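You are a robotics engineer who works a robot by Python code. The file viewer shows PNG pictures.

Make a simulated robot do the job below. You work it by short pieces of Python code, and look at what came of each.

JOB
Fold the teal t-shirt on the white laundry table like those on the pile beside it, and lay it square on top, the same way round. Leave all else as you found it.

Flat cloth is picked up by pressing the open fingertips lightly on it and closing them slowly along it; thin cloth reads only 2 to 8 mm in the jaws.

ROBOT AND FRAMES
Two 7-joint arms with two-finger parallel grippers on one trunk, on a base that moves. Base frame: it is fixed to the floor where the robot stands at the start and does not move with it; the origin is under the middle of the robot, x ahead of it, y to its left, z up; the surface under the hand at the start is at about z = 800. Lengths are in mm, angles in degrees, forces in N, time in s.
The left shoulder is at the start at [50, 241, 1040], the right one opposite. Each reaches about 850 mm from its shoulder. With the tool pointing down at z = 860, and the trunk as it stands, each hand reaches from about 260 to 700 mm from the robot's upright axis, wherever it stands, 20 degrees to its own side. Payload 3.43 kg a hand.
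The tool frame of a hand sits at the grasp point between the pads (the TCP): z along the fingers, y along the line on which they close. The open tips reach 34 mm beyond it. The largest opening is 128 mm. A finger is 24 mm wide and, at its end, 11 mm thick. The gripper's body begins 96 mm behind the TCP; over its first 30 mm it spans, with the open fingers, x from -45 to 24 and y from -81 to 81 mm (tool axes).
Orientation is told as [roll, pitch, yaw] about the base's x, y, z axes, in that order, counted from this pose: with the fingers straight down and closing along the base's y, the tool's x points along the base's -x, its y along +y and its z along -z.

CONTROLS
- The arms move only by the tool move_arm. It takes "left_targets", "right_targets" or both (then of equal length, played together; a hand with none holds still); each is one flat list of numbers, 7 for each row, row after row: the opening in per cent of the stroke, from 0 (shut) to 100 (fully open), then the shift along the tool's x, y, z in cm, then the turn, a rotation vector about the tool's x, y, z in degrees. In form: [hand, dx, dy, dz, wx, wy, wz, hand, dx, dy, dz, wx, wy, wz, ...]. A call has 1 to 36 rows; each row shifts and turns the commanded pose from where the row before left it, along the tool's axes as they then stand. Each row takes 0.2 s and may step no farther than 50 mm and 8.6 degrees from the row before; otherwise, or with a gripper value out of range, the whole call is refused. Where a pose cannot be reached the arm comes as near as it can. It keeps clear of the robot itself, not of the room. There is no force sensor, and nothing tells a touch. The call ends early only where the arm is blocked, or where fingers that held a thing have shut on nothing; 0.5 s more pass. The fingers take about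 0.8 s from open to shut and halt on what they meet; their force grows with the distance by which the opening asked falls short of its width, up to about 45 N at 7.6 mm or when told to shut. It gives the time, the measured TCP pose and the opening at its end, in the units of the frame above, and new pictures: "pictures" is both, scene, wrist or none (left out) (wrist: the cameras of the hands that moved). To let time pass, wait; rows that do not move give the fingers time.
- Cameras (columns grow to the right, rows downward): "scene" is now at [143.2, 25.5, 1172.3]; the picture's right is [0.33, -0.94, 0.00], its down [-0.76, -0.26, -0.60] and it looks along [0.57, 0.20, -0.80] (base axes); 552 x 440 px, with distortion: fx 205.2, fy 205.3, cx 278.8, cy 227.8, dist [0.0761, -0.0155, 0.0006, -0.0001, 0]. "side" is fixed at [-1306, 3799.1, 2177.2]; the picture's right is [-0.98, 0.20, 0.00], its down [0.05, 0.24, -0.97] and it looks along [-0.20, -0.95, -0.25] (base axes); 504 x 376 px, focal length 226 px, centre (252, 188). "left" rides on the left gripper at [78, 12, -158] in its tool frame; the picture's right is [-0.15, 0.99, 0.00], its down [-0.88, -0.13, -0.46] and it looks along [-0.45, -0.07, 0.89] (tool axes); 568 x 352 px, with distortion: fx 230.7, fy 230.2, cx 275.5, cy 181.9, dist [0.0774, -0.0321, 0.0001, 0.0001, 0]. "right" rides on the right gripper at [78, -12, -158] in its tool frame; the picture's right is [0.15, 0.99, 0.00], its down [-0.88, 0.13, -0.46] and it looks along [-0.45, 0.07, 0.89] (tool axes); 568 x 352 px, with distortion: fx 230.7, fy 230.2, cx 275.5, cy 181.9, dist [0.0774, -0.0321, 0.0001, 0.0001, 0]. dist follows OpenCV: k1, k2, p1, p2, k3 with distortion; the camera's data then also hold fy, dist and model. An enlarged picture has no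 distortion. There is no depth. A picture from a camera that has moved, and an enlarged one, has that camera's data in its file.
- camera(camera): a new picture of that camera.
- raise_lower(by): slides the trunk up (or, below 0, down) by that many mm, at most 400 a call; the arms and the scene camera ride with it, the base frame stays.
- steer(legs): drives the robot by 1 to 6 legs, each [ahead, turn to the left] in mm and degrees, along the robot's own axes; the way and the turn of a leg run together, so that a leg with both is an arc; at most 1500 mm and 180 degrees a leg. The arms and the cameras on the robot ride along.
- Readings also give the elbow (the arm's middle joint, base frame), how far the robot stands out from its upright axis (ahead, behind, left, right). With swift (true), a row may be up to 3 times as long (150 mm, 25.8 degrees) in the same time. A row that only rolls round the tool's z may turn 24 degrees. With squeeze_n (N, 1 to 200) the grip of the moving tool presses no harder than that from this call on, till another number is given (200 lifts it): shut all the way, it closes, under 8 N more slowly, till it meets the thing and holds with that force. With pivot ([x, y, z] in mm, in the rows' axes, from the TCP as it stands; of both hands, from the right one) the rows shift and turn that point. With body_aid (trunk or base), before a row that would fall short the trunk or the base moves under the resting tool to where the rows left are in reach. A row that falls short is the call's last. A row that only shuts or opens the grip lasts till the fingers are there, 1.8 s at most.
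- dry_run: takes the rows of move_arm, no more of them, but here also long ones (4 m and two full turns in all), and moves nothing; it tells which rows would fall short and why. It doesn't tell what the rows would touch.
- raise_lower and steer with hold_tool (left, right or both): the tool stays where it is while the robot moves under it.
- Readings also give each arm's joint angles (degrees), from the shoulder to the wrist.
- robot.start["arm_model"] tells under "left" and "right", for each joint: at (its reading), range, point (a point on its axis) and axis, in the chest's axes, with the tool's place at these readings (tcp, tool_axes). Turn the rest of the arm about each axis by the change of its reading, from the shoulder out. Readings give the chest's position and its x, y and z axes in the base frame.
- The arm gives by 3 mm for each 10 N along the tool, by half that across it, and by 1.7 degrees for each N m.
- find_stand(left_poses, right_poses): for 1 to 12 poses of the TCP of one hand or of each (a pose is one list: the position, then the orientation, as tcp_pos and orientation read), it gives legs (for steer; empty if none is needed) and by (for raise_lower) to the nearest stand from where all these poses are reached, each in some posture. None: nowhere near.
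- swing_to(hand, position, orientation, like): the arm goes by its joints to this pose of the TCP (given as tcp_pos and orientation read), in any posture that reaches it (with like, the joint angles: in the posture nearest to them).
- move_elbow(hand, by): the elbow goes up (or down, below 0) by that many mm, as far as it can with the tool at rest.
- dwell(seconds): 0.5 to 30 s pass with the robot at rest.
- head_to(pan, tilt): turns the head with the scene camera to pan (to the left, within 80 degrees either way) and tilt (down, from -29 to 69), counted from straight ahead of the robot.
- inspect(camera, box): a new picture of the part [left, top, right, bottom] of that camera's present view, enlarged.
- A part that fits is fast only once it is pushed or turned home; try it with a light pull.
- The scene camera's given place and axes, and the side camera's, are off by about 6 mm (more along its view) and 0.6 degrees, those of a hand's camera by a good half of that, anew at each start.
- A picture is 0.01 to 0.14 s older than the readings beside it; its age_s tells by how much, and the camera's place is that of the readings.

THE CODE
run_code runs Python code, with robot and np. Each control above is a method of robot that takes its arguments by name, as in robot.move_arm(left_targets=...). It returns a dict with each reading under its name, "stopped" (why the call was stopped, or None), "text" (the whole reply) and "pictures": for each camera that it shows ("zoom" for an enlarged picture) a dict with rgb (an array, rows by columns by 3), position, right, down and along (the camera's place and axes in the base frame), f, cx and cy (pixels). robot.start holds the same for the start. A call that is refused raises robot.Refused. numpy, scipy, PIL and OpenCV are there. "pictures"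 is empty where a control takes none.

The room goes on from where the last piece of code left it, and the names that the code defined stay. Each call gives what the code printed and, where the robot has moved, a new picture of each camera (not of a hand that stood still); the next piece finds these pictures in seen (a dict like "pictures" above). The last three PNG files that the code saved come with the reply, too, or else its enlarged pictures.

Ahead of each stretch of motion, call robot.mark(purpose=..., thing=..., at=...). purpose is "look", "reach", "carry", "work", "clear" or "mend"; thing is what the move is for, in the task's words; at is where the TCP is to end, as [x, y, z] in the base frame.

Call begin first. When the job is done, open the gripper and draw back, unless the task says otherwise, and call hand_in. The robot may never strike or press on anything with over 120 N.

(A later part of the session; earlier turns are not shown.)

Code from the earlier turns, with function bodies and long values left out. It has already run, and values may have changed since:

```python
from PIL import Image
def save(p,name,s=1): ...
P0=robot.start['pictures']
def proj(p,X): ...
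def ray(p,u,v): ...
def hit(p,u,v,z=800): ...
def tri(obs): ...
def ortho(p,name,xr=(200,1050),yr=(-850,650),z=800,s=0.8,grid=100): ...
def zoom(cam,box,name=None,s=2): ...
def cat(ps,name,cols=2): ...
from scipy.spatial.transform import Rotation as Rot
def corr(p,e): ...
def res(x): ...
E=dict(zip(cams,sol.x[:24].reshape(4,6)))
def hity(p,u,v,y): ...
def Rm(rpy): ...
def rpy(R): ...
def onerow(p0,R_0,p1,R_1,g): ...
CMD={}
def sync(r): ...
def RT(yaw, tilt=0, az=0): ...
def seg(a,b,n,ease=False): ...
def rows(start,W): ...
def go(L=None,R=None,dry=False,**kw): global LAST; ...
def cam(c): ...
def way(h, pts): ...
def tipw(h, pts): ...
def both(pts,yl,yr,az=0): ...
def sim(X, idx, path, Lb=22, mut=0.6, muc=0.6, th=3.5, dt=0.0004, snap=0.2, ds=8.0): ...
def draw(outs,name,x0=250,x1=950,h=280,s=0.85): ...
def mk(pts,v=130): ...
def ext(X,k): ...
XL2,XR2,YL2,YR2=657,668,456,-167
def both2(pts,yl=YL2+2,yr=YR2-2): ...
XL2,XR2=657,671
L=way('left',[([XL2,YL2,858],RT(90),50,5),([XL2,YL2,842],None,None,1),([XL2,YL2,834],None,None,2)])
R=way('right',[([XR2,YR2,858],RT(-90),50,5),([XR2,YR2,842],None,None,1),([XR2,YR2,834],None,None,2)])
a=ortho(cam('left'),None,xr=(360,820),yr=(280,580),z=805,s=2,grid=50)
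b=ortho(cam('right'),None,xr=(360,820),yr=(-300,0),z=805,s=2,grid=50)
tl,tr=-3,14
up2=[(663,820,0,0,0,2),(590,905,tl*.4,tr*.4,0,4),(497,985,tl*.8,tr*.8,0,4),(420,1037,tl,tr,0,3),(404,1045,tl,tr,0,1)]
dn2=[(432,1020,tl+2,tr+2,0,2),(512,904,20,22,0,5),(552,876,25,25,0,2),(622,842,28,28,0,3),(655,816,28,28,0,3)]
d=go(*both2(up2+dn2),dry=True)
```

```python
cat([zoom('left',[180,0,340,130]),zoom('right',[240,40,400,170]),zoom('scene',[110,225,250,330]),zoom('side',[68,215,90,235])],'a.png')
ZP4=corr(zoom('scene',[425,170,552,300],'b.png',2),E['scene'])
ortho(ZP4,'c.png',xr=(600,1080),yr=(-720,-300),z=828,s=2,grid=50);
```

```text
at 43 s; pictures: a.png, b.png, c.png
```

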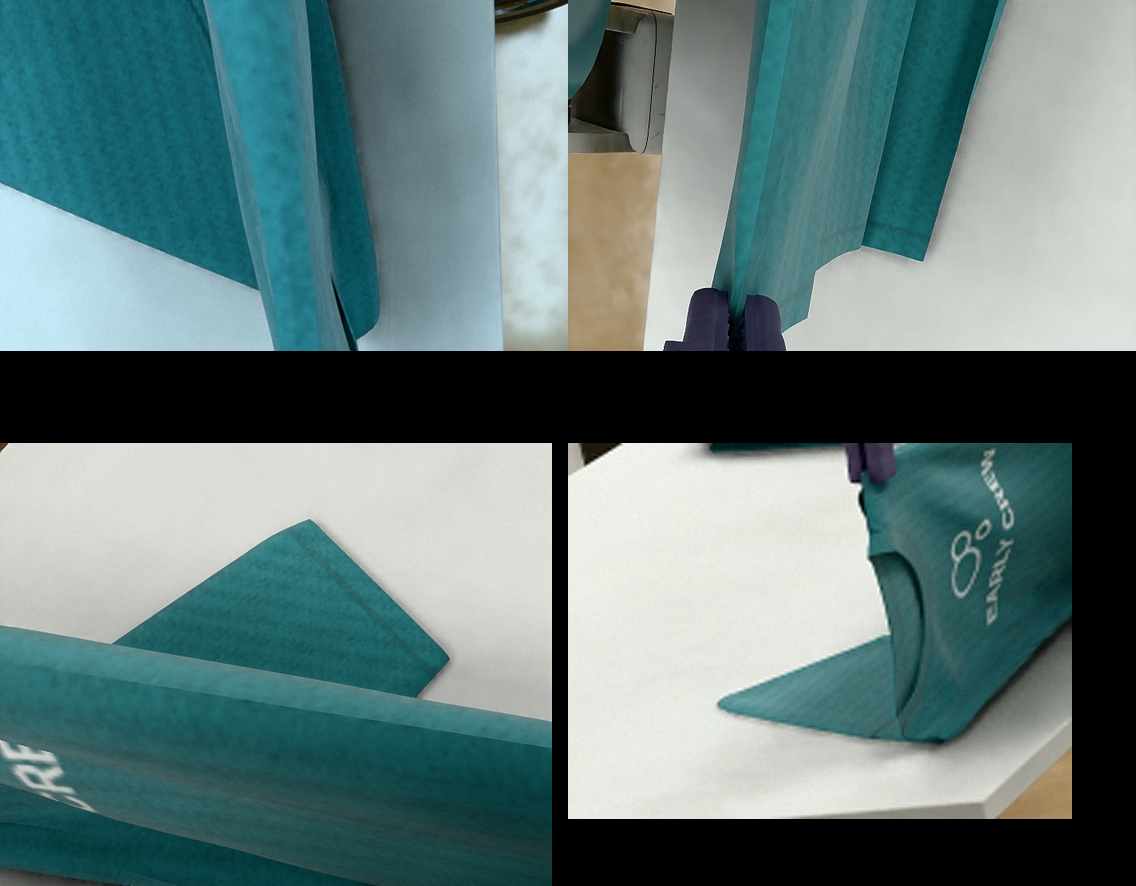

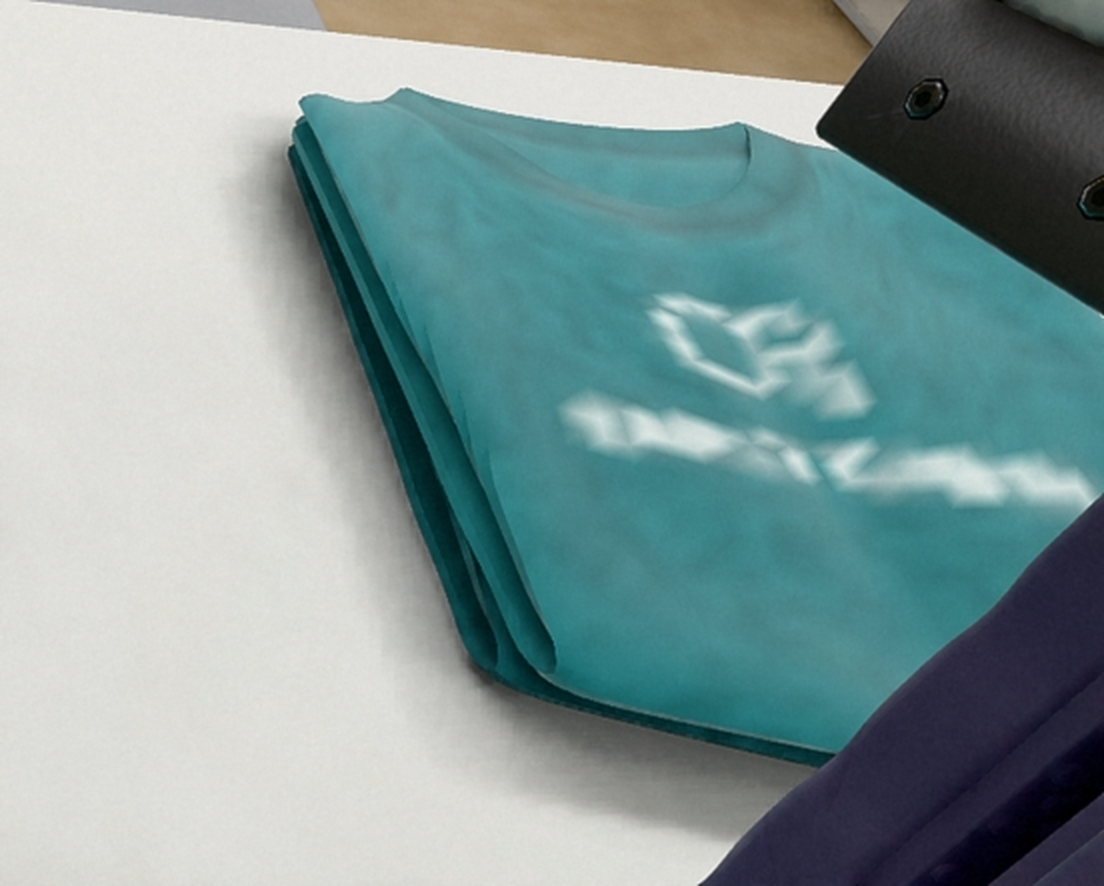

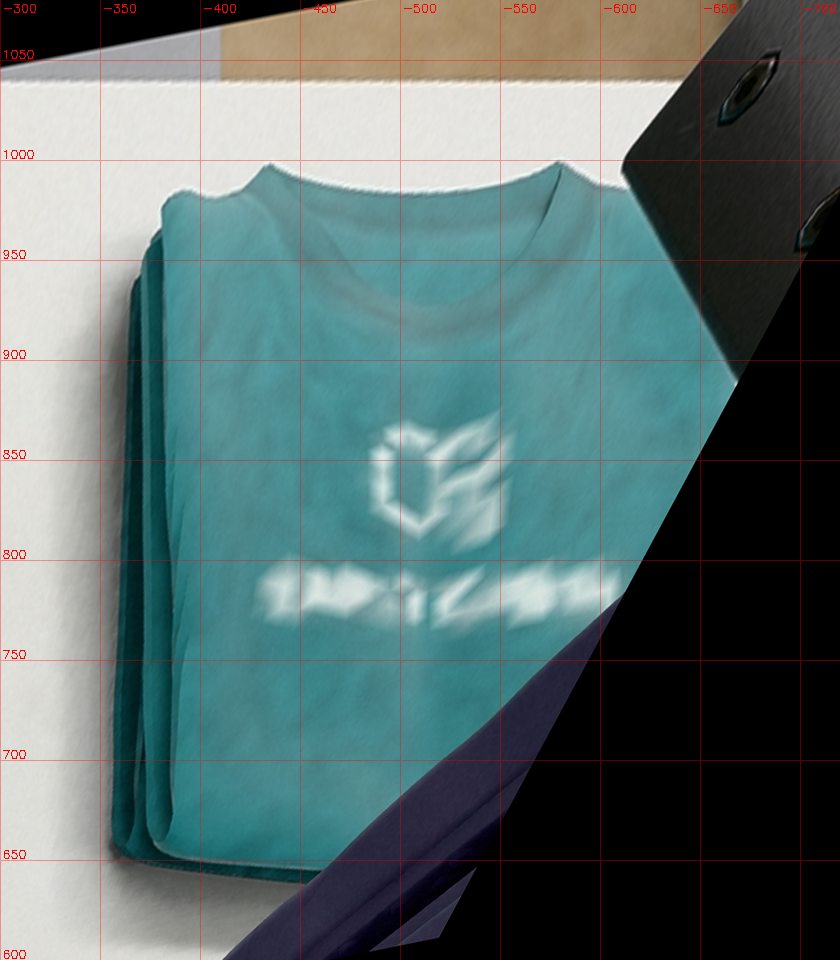

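```python
robot.mark(purpose='work',thing='fold the far side of the teal t-shirt under',at=[659,458,846])
dnA=[(432,1022,tl+2,tr+2,0,2),(470,975,9,19,0,3),(512,906,18,22,0,3),(552,876,25,25,0,2),(590,857,27,27,0,2)]
go(*both2(dnA))
zoom('side',[40,195,105,245],'a.png',2);zoom('scene',[40,150,500,420],'b.png',2);
```

```text
t 45.8 stopped None base [163.9, -3.1, -0.0] chest [163.7, 0.2, 1150.2]
left [593.7, 458.2, 887.2] [26.9, -0.2, 90.2] open 3.2 err [ 0.3  0.2 -0.1] q [81.1, 55.7, -85.3, 65.1, -89.0, 112.1, -79.8]
right [607.5, -168.7, 887.5] [-27.3, -0.2, -90.1] open 3.6 err [0.1 0.3 0.2] q [96.0, 26.6, -110.2, 74.6, -60.7, 94.3, -45.9]
at 46 s; pictures: scene, right, left, side, a.png, b.png
```

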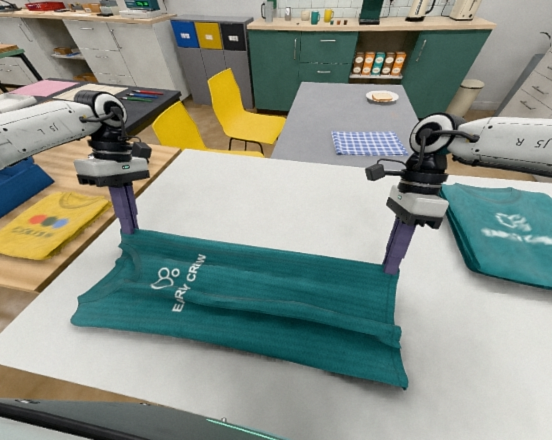

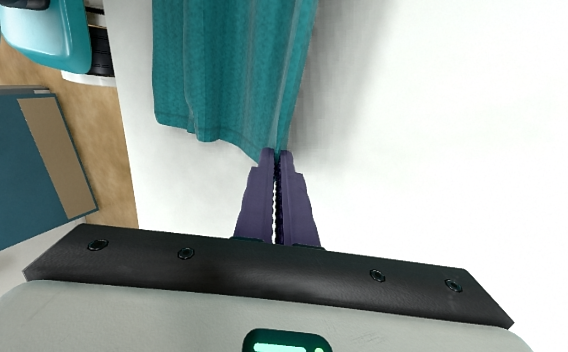

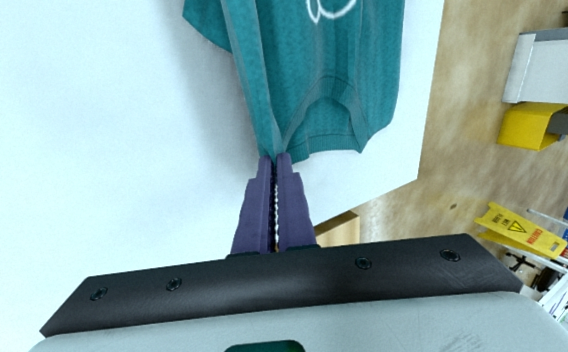

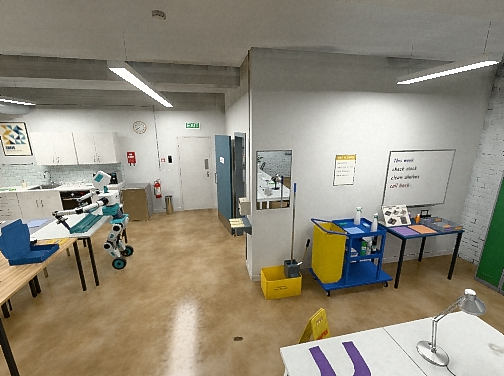

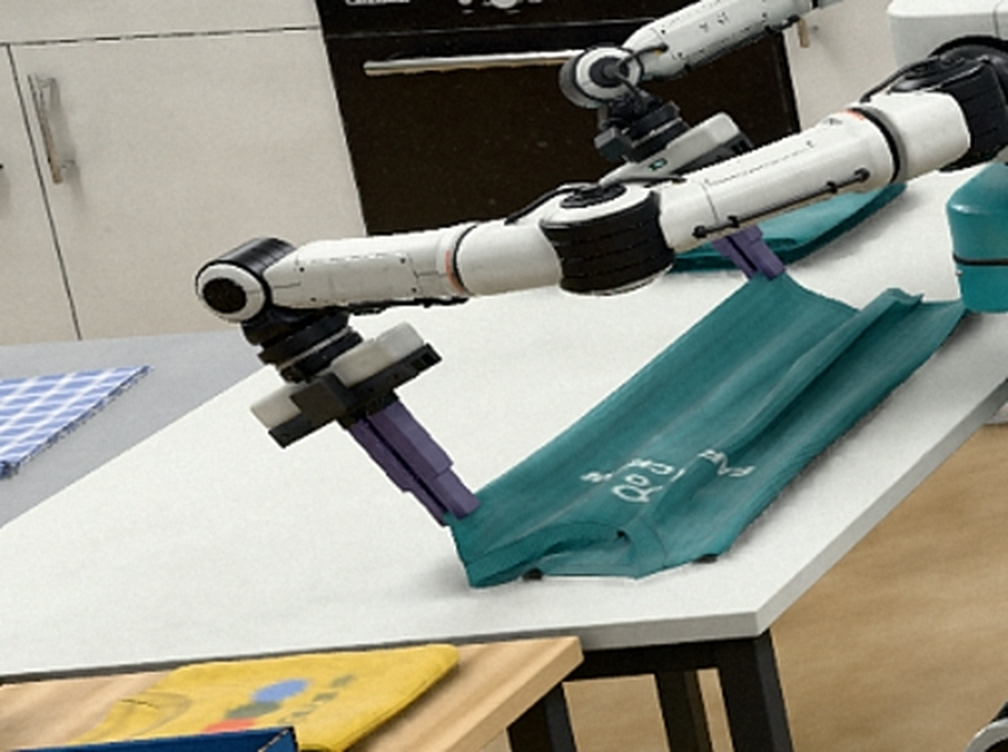

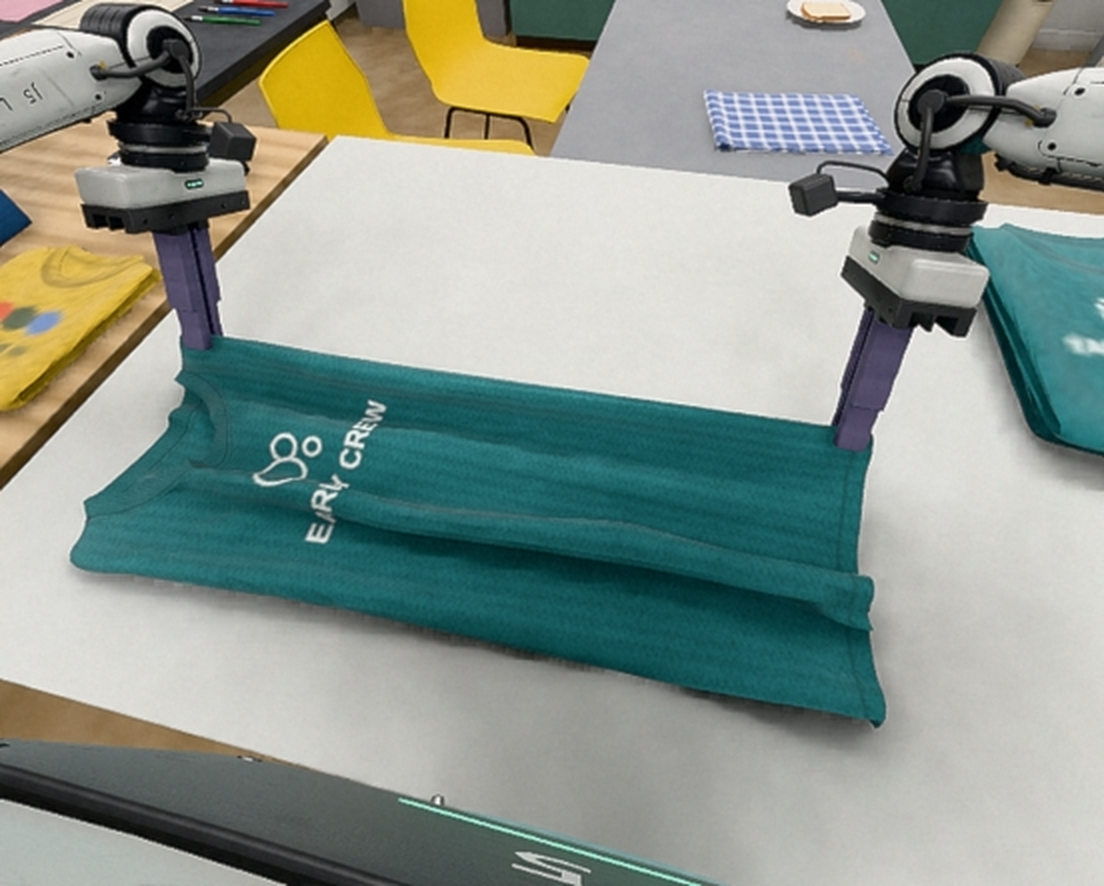

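```python
dnB=[(625,840,28,28,0,2),(650,817,28,28,0,3)]
go(*both2(dnB))
zoom('side',[40,205,105,245],'a.png',2);zoom('scene',[50,170,460,410],'b.png',2);
ortho(cam('scene'),'c.png',xr=(300,800),yr=(-300,600),z=812,s=1.3,grid=50);
```

```text
t 47.8 stopped None base [163.9, -3.1, -0.0] chest [163.8, -0.0, 1151.2]
left [654.9, 457.8, 846.6] [28.1, -0.1, 89.8] open 3.2 err [ 0.9 -0.2 -0.4] q [80.5, 34.9, -91.6, 28.3, -91.0, 107.7, -97.2]
right [668.9, -168.8, 846.4] [-28.0, 0.0, -89.9] open 3.6 err [ 0.9  0.2 -0.6] q [88.1, 13.8, -110.6, 45.4, -62.5, 98.3, -61.0]
at 48 s; pictures: scene, right, left, side, a.png, b.png, c.png
```

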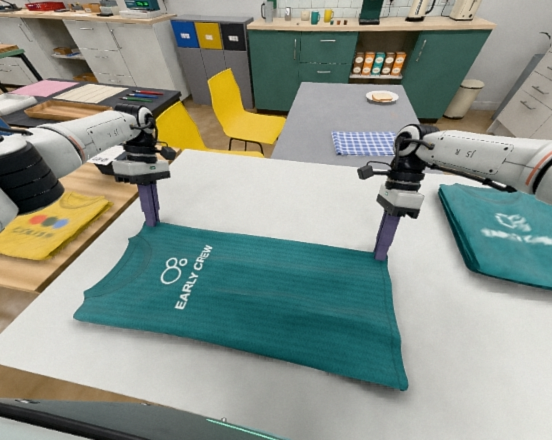

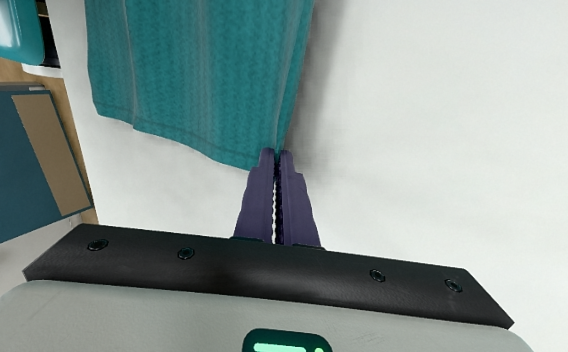

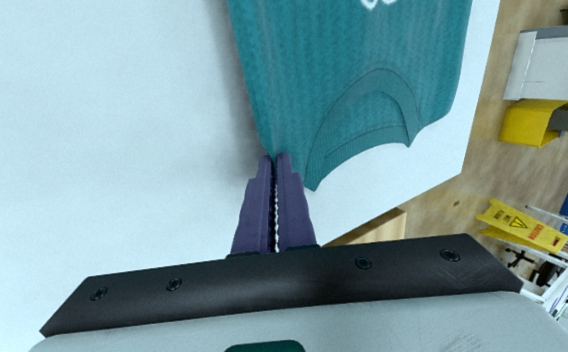

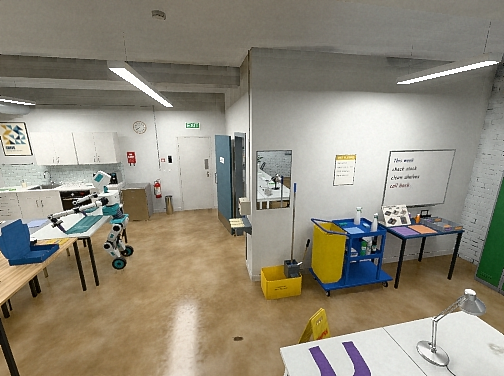

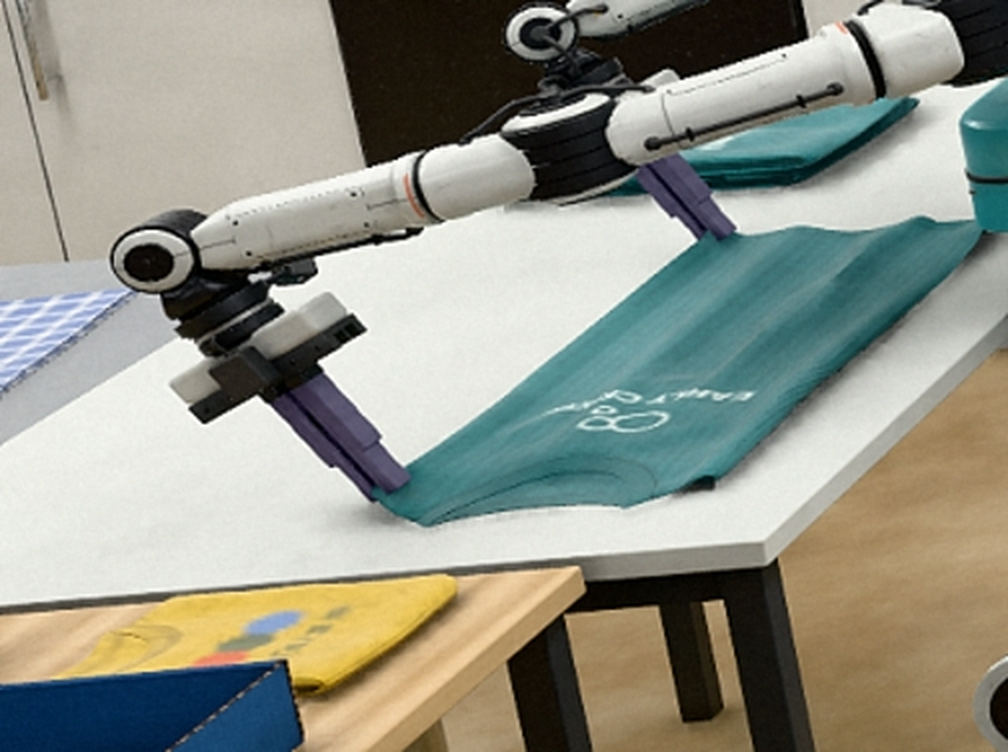

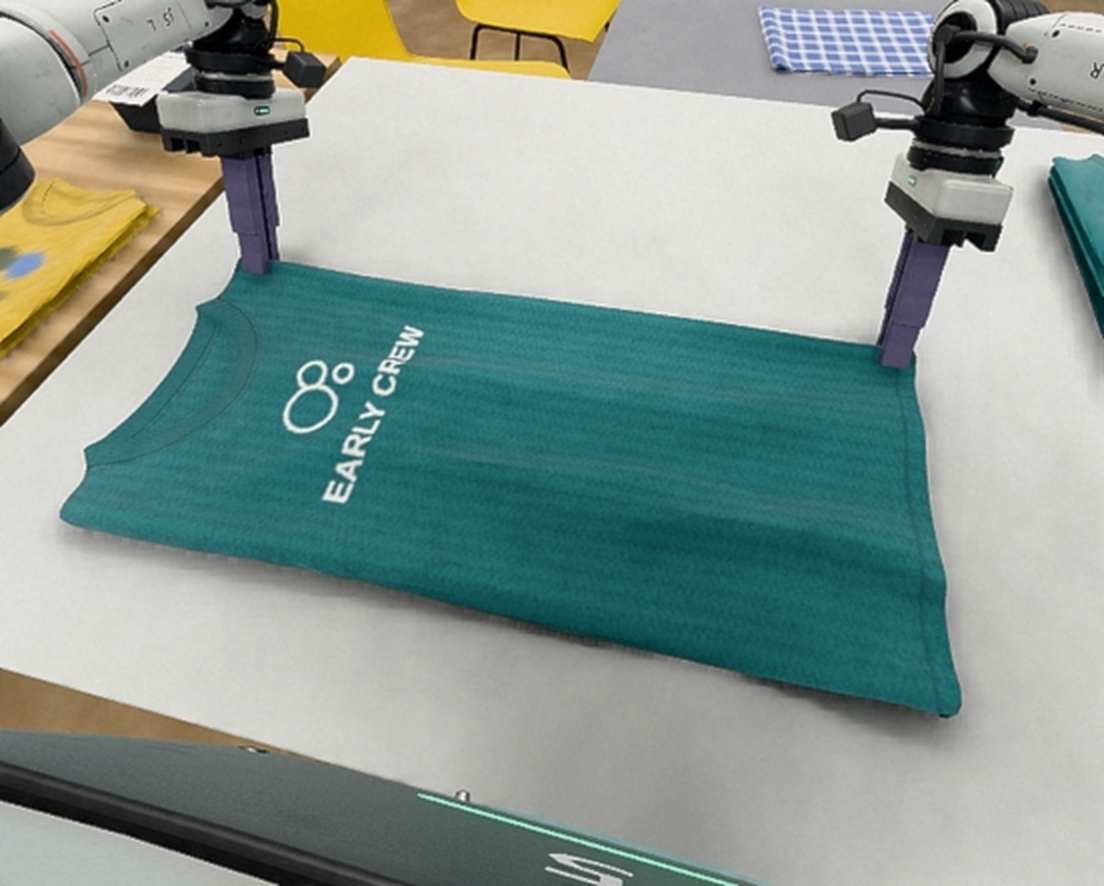

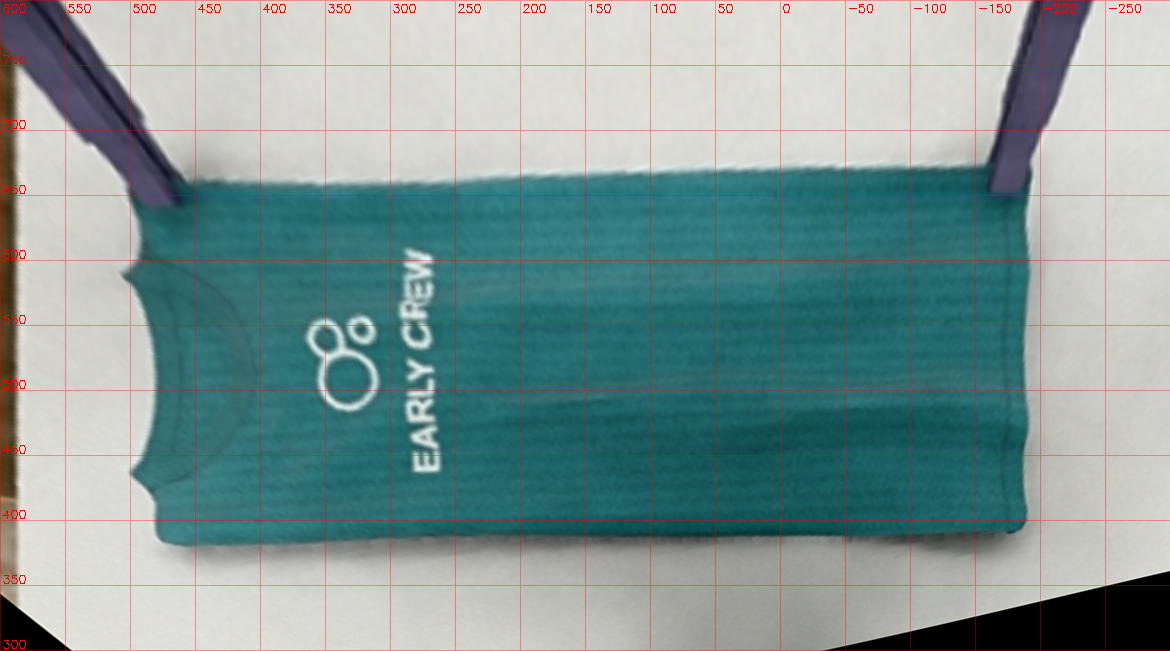

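```python
import io,contextlib
def dry(L,R):
    r=robot.dry_run(left_targets=rows(CMD['left'],L),right_targets=rows(CMD['right'],R)); return r['text']
def chain(h,W,pts):
    k=CMD[h];CMD[h]=W[-1];o=tipw(h,pts);CMD[h]=k;return o
xl,xr=650+XL2-669,650+XR2-669
relL=tipw('left',[([xl,458,816],None,20,1),([xl+1,476,816],RT(90,25,180),20,1),([xl+1,503,820],RT(90,21,180),20,2),([xl-15,495,865],RT(94,12,180),36,2)])
relR=tipw('right',[([xr,-169,816],None,20,1),([xr+1,-187,816],RT(-90,25,180),20,1),([xr+1,-214,820],RT(-90,21,180),20,2),([xr-5,-205,865],RT(-90,12,180),36,2)])
YM=141;XA,XB=407,642
def pair(cx,cy,z,phi,tL,tR,g=0,n=1,d=119,yawL=180,yawR=0):
    u=np.array([np.cos(np.radians(phi)),np.sin(np.radians(phi)),0]);c=np.array([cx,cy,z],float)
    return (c-d*u,RT(yawL+phi,tL,90+phi),g,n),(c+d*u,RT(yawR+phi,tR,90+phi),g,n)
liftp=[(524.5,141,802,0,0,0),(525,141,900,0,0,8),(530,138,990,-5,0,15),(550,120,1080,-18,0,22),(575,90,1150,-40,8,30),(590,50,1190,-68,25,38),(590,20,1200,-90,45,45)]
for yawL,yawR in ((180,0),(180,-180),(0,0),(0,-180)):
    ps=[pair(*p,yawL=yawL,yawR=yawR) for p in liftp]
    L=relL+chain('left',relL,[([XA+60,300,880],RT((90+yawL)/2),60,2),([XA,YM,850],RT(yawL),60,2)]+[p[0] for p in ps])
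    R=relR+chain('right',relR,[([XB,-30,880],RT((-90+yawR)/2),60,2),([XB,YM,850],RT(yawR),60,2)]+[p[1] for p in ps])
    print(yawL,yawR,len(L),dry(L,R))
s=P0['scene']
print([hit(corr(s,E['scene']),u,v,400) for u,v in ((228,375),(270,365),(314,400),(360,410))])
```

```text
180 0 17 left hand would fall short: row 10, 12, 13 (row 10: joint 4 at its end (1 is at the shoulder); short by 87.0 mm and 23.0 degrees; another posture of the arm reaches the last pose; with body_aid the robot looks for a place from which the rows are in reach)
right hand would fall short: row 10, 11 (row 10: the arm would meet the robot's body; short by 5.0 mm and 1.0 degrees; another posture of the arm reaches the last pose; with body_aid the robot looks for a place from which the rows are in reach)
180 -180 17 left hand would fall short: row 10, 12, 13 (row 10: joint 4 at its end (1 is at the shoulder); short by 87.0 mm and 23.0 degrees; another posture of the arm reaches the last pose; with body_aid the robot looks for a place from which the rows are in reach)
right hand would fall short: row 10, 11 (row 10: the arm would meet the robot's body; short by 13.0 mm and 3.0 degrees; another posture of the arm reaches the last pose; with body_aid the robot looks for a place from which the rows are in reach)
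0 0 17 left hand would fall short: row 10, 12, 13, 17 (row 10: joint 4 at its end (1 is at the shoulder); short by 87.0 mm and 23.0 degrees; another posture of the arm reaches the last pose; with body_aid the robot looks for a place from which the rows are in reach)
right hand would fall short: row 10, 11 (row 10: the arm would meet the robot's body; short by 5.0 mm and 1.0 degrees; another posture of the arm reaches the last pose; with body_aid the robot looks for a place from which the rows are in reach)
0 -180 17 left hand would fall short: row 10, 12, 13, 17 (row 10: joint 4 at its end (1 is at the shoulder); short by 87.0 mm and 23.0 degrees; another posture of the arm reaches the last pose; with body_aid the robot looks for a place from which the rows are in reach)
right hand would fall short: row 10, 11 (row 10: the arm would meet the robot's body; short by 13.0 mm and 3.0 degrees; another posture of the arm reaches the last pose; with body_aid the robot looks for a place from which the rows are in reach)
[array([132.6, 187.2, 400. ]), array([193.4,  77.7, 400. ]), array([160.5, -64.5, 400. ]), array([ 182.7, -184.7,  400. ])]
at 48 s; pictures: scene, side
```

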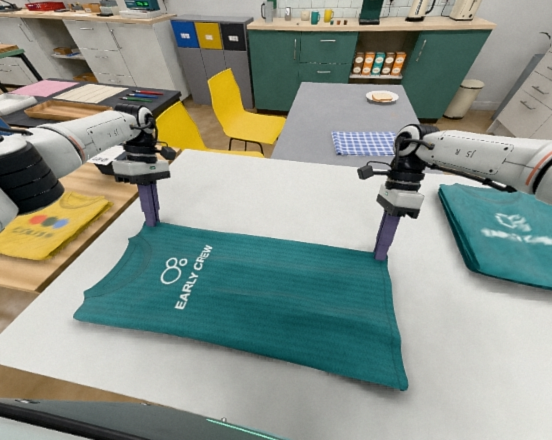

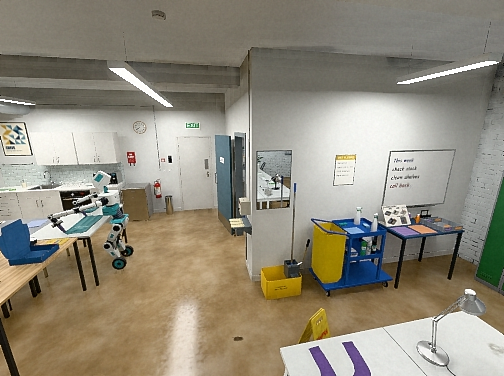

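```python
def Rz(a): return Rot.from_euler('z',a,degrees=True).as_matrix()
def arc(b,ahead,turn):
    x,y,h=b;hr=np.radians(h);t=np.radians(turn)
    if abs(t)<1e-6: return (x+ahead*np.cos(hr),y+ahead*np.sin(hr),h)
    r=ahead/t;return (x+r*(np.sin(hr+t)-np.sin(hr)),y-r*(np.cos(hr+t)-np.cos(hr)),h+turn)
def tonow(pt,fut,now,dz=0):
    p,Rr,g,n=pt;Q=Rz(now[2]-fut[2])
    return (Q@(np.array(p,float)-[fut[0],fut[1],dz])+[now[0],now[1],0],Q@Rr,g,n)
now=(163.6,0,0)
liftp=[(524.5,141,802,0,0,0),(525,141,900,0,0,5),(528,140,990,0,0,12),(535,135,1080,-8,0,20),(545,130,1150,-25,8,30),(550,130,1190,-50,25,38),(540,140,1200,-70,45,45)]
for leg in ([-70,20],[-50,20],[-80,28]):
  fut=arc(now,*leg);print(leg,np.round(fut))
  for yawL,yawR in ((180,0),(180,-180)):
    ps=[pair(*p,yawL=yawL,yawR=yawR) for p in liftp]
    L=relL+chain('left',relL,[tonow(q,fut,now) for q in [([XA,YM,880],RT(yawL),60,3)]+[p[0] for p in ps]])
    R=relR+chain('right',relR,[tonow(q,fut,now) for q in [([XB,YM,880],RT(yawR),60,3)]+[p[1] for p in ps]])
    print('  ',yawL,yawR,len(L),dry(L,R))
```

```text
[-70, 20] [ 95. -12.  20.]
   180 0 16 every row is in reach
   180 -180 16 every row is in reach
[-50, 20] [115.  -9.  20.]
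   180 0 16 every row is in reach
   180 -180 16 every row is in reach
[-80, 28] [ 87. -19.  28.]
   180 0 16 every row is in reach
   180 -180 16 every row is in reach
at 48 s; pictures: scene, side
```

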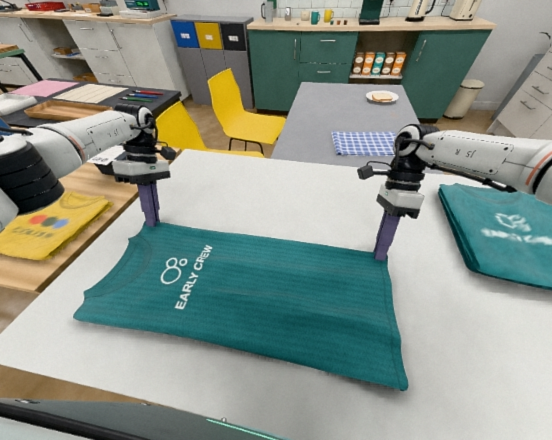

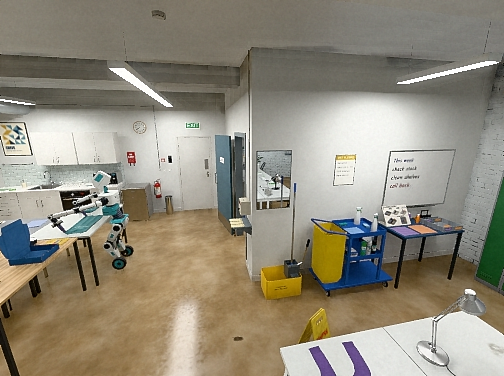

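```python
fut=arc(now,-65,20)
layp=[(1020,-515,1185,-90,65,65),(940,-515,1110,-90,60,60),(850,-515,1010,-90,52,52),(750,-515,910,-90,48,48),(672,-515,858,-90,45,45)]
for f2,dz in (((170,-470,0),0),((170,-450,0),0),((180,-470,0),60)):
  for yawL,yawR in ((180,0),(180,-180)):
    ps=[pair(*p,yawL=yawL,yawR=yawR) for p in liftp];qs=[pair(*p,yawL=yawL,yawR=yawR) for p in layp]
    L=relL+chain('left',relL,[tonow(q,fut,now) for q in [([XA,YM,880],RT(yawL),60,3)]+[p[0] for p in ps]]+[tonow(q[0],f2,now,dz) for q in qs])
    R=relR+chain('right',relR,[tonow(q,fut,now) for q in [([XB,YM,880],RT(yawR),60,3)]+[p[1] for p in ps]]+[tonow(q[1],f2,now,dz) for q in qs])
    print(f2,dz,yawL,yawR,len(L),dry(L,R))
```

```text
(170, -470, 0) 0 180 0 21 every row is in reach
(170, -470, 0) 0 180 -180 21 every row is in reach
(170, -450, 0) 0 180 0 21 every row is in reach
(170, -450, 0) 0 180 -180 21 every row is in reach
(180, -470, 0) 60 180 0 21 every row is in reach
(180, -470, 0) 60 180 -180 21 right hand would fall short: row 21 (row 21: joint 5, 7 at its end (1 is at the shoulder); short by 34.0 mm and 1.0 degrees; another posture of the arm reaches the last pose; with body_aid the robot looks for a place from which the rows are in reach)
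at 48 s; pictures: scene, side
```

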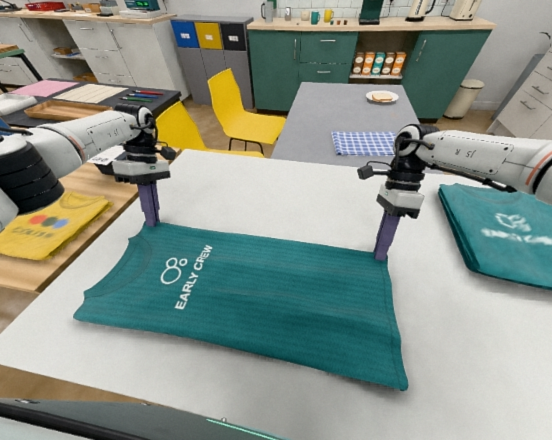

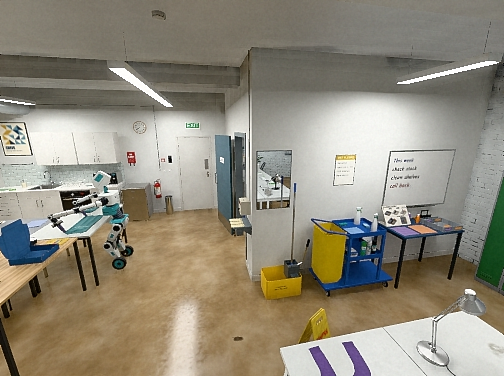

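```python
robot.mark(purpose='clear',thing='teal t-shirt, far fold',at=[630,495,898])
go(relL,relR)
zoom('side',[40,205,105,245],'a.png',2);zoom('scene',[50,170,460,410],'b.png',2);
ortho(cam('scene'),'c.png',xr=(300,800),yr=(-300,600),z=812,s=1.3,grid=50);
```

```text
t 50.0 stopped None base [163.9, -3.1, -0.0] chest [163.9, 0.1, 1151.2]
left [630.4, 495.0, 898.1] [11.9, -1.0, 93.8] open 36.4 err [ 0.3  0.  -0.2] q [85.3, 61.3, -86.7, 67.1, -90.8, 100.2, -80.4]
right [654.0, -204.4, 898.0] [-12.1, 0.1, -89.7] open 35.6 err [-0.1  0.6 -0.3] q [100.0, 33.6, -110.0, 80.7, -70.7, 86.0, -47.0]
at 50 s; pictures: scene, right, left, side, a.png, b.png, c.png
```

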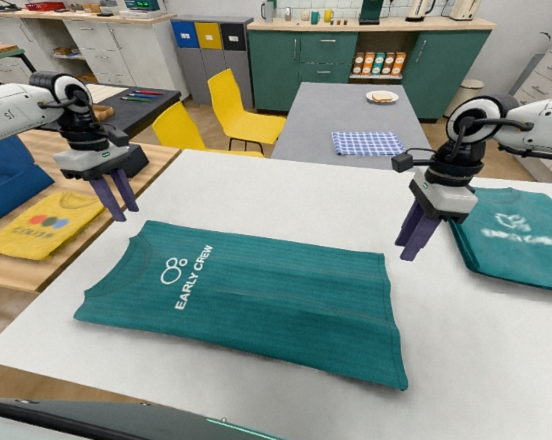

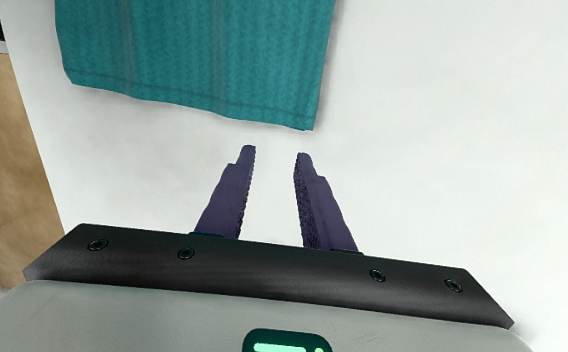

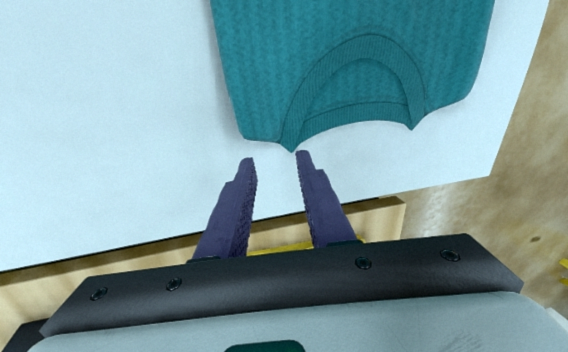

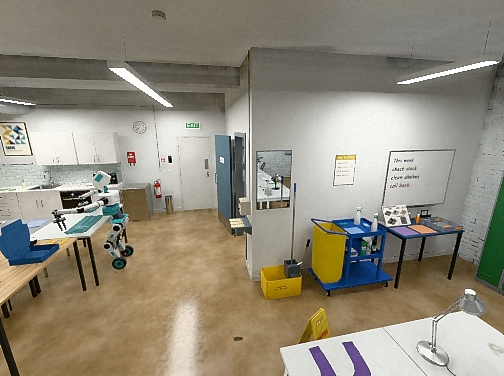

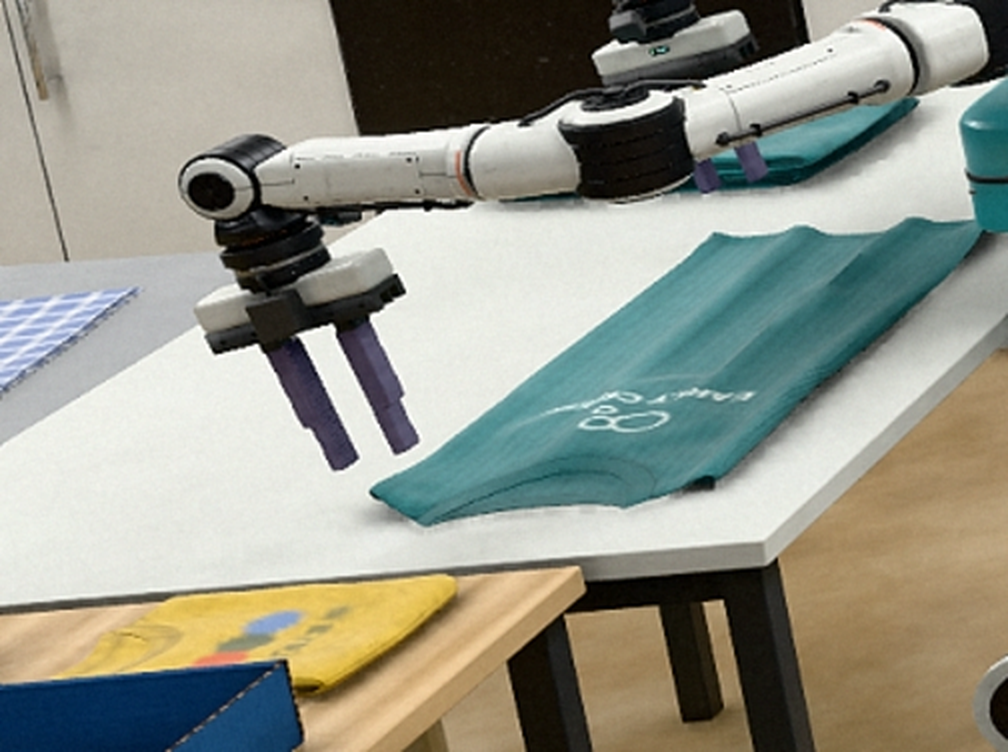

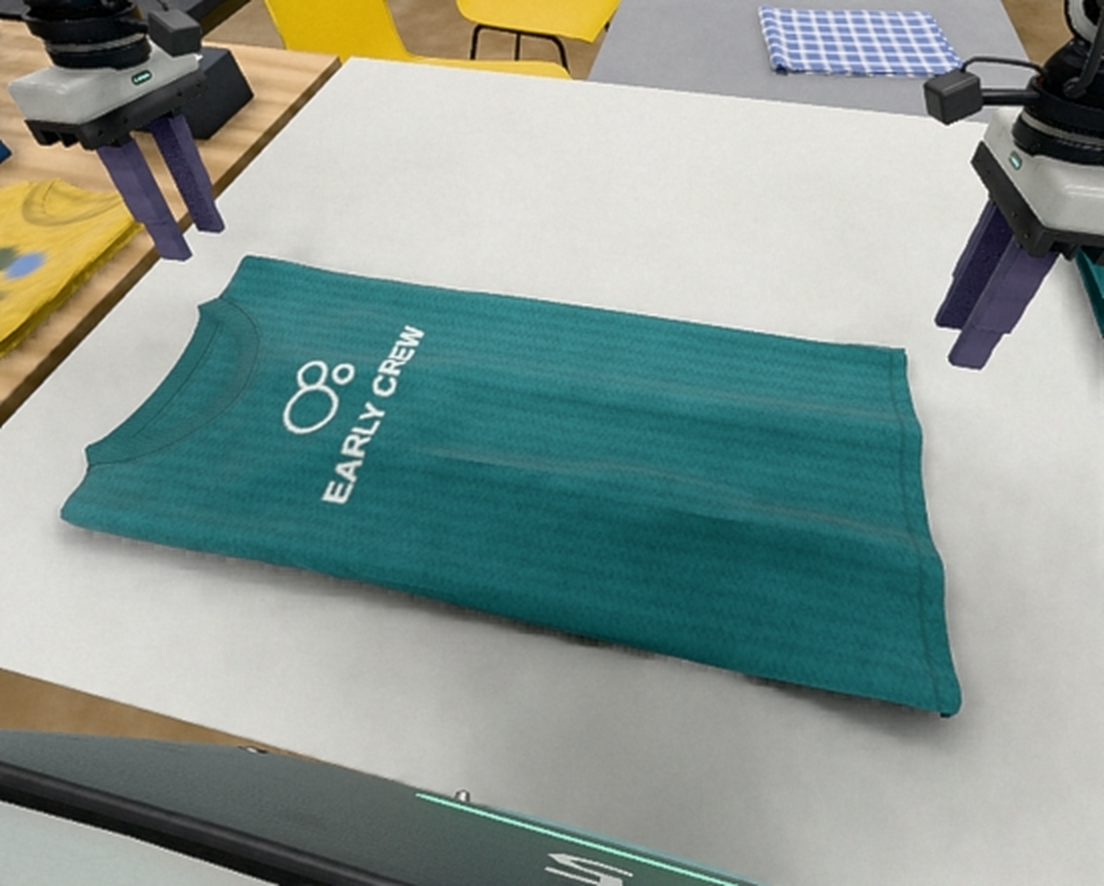

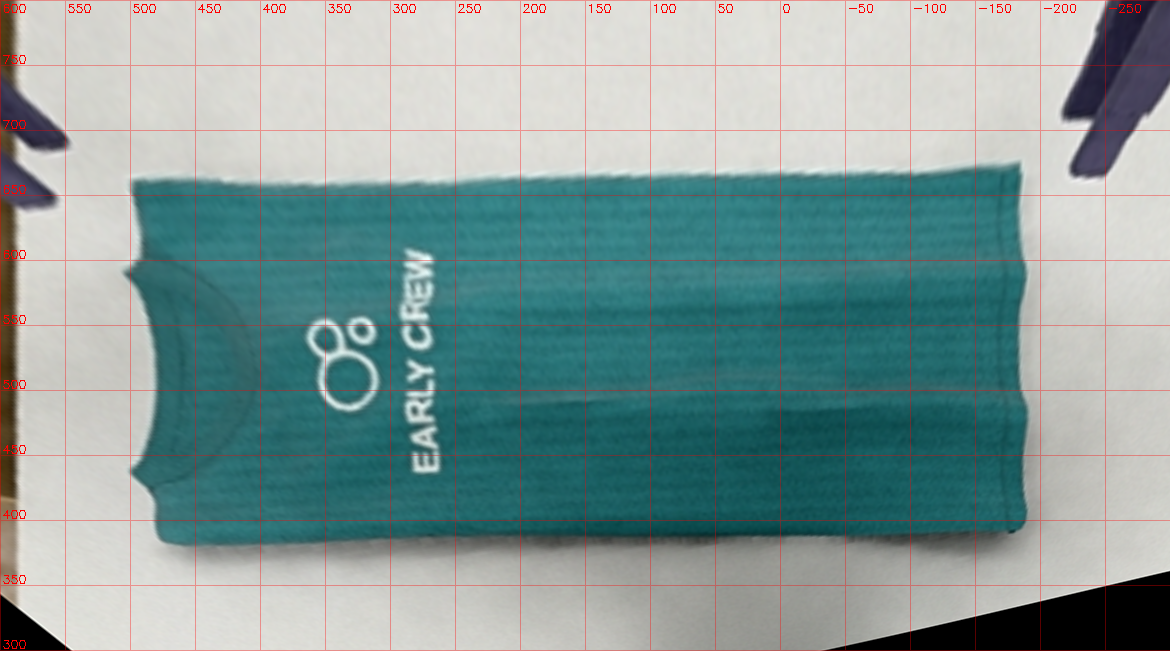

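```python
fut=arc(now,-65,20)
XA,XB=405,640
def tseg(h,pt):
    p,Rr,g,n=pt; return seg(CMD[h],[np.array(p,float)-34*Rr[:,2],Rr,g],n,True)
L=tseg('left',tonow(([XA,139.5,880],RT(181),60,12),fut,now));R=tseg('right',tonow(([XB,143,880],RT(1),60,12),fut,now))
d=go(L,R,dry=True)
if 'every row' in d['text']:
    robot.mark(purpose='reach',thing='teal t-shirt, both edges at mid-length',at=[XA,139.5,836])
    go(L,R)
    r=robot.steer(legs=[[-65,20]]);print(r['text']);sync(r)
    a=ortho(cam('left'),None,xr=(330,730),yr=(-10,290),z=815,s=2,grid=50)
    b=ortho(cam('right'),None,xr=(330,730),yr=(-10,290),z=815,s=2,grid=50)
    Image.fromarray(np.hstack([a,b])).save('b.png')
```

```text
left_targets 12 max step 49.3 7.0
right_targets 12 max step 18.6 7.4
every row is in reach
t 53.0 stopped None base [163.9, -3.1, -0.0] chest [163.9, 0.4, 1150.2]
left [501.7, 37.2, 913.6] [-0.1, 0.0, 161.0] open 58.3 err [-0.1 -0.1 -0.4] q [87.2, 21.5, -87.4, 116.9, -91.6, 92.7, 76.1]
right [724.1, -38.8, 913.2] [-0.1, 0.0, -19.2] open 60.1 err [ 0.2  1.  -0.8] q [96.5, 7.2, -102.6, 59.9, -78.4, 83.2, -109.4]
time: 54.9
left_tcp_pos: [404.7, 140.2, 913.4]
left_orientation: [0.0, 0.0, -178.9]
left_opening: 58.3
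left_joint angles: [87.1, 21.7, -87.3, 116.9, -91.7, 92.6, 75.9]
left_elbow: [307.0, 424.0, 1136.0]
right_tcp_pos: [639.8, 145.2, 913.5]
right_orientation: [0.0, 0.0, 1.4]
right_opening: 60.1
right_joint angles: [96.5, 7.3, -102.5, 59.9, -78.4, 83.2, -109.9]
right_elbow: [527.0, -132.0, 1181.0]
trunk travel left (down, up): [-321.0, 80.0]
robot x, y, heading: [100.2, -11.2, 20.2]
stands out: [610.0, 280.0, 390.0, 330.0]
chest position: [100.3, -11.3, 1150.2]
chest axes: [[0.938, 0.3466, -0.0002], [-0.3466, 0.938, 0.0001], [0.0002, -0.0001, 1.0]]
head pan, tilt: [11.9, 50.0]
at 55 s; pictures: scene, right, left, side, b.png
```

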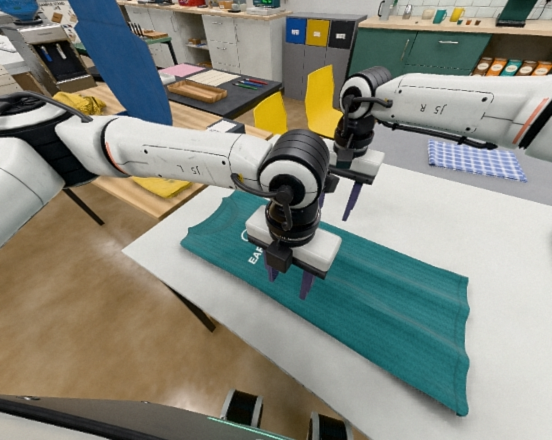

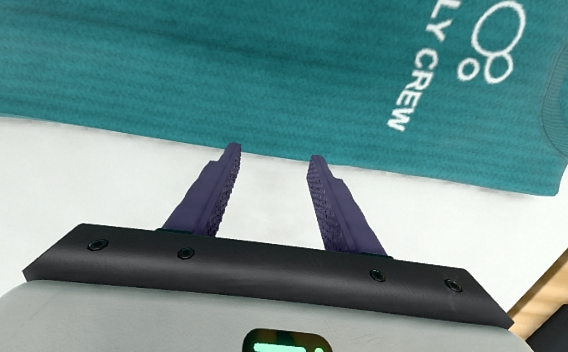

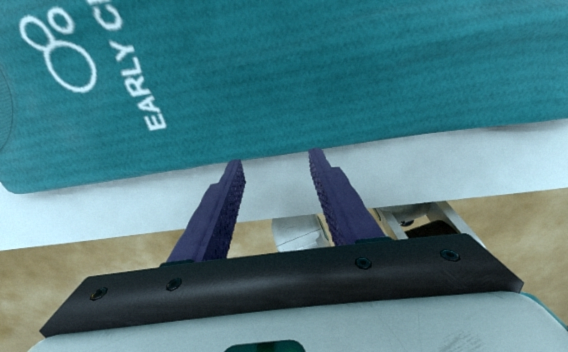

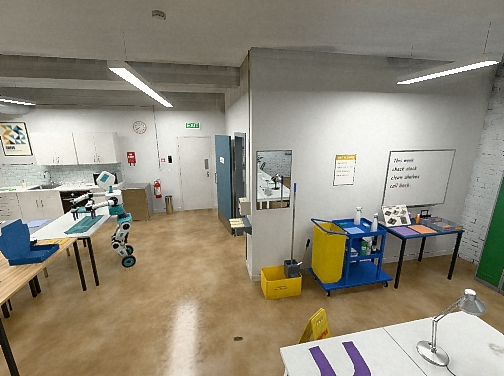

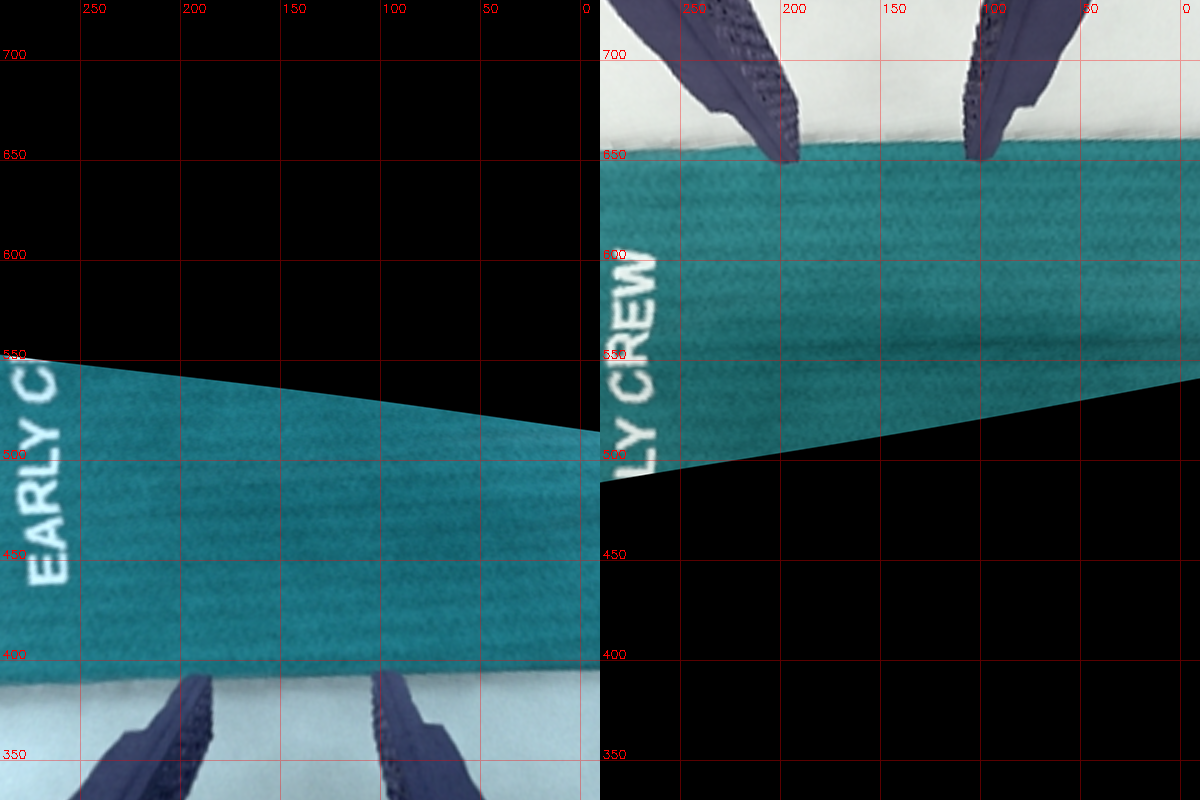

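```python
XA,XB=408,641
L=way('left',[([XA,139.5,862],RT(181),60,2),([XA,139.5,844],None,None,2),([XA,139.5,835],None,None,2)])
R=way('right',[([XB,143.5,862],RT(1),60,2),([XB,143.5,844],None,None,2),([XB,143.5,835],None,None,2)])
robot.mark(purpose='reach',thing='teal t-shirt, both edges at mid-length',at=[XA,139.5,835])
go(L,R)
cat([zoom('left',[190,100,370,220]),zoom('right',[190,100,370,220]),zoom('side',[70,205,110,235])],'a.png')
```

```text
t 56.3 stopped None base [100.0, -11.3, 20.2] chest [98.9, -11.5, 1150.5]
left [407.6, 139.2, 838.2] [0.0, 0.2, -178.9] open 58.3 err [-0.4 -0.3  3.2] q [79.7, 21.1, -94.5, 114.2, -102.2, 86.5, 74.6]
right [640.9, 143.9, 838.9] [0.0, -0.1, 0.9] open 60.1 err [-0.1  0.4  3.9] q [89.2, 6.1, -105.3, 57.4, -82.3, 76.6, -110.1]
at 56 s; pictures: scene, right, left, side, a.png
```

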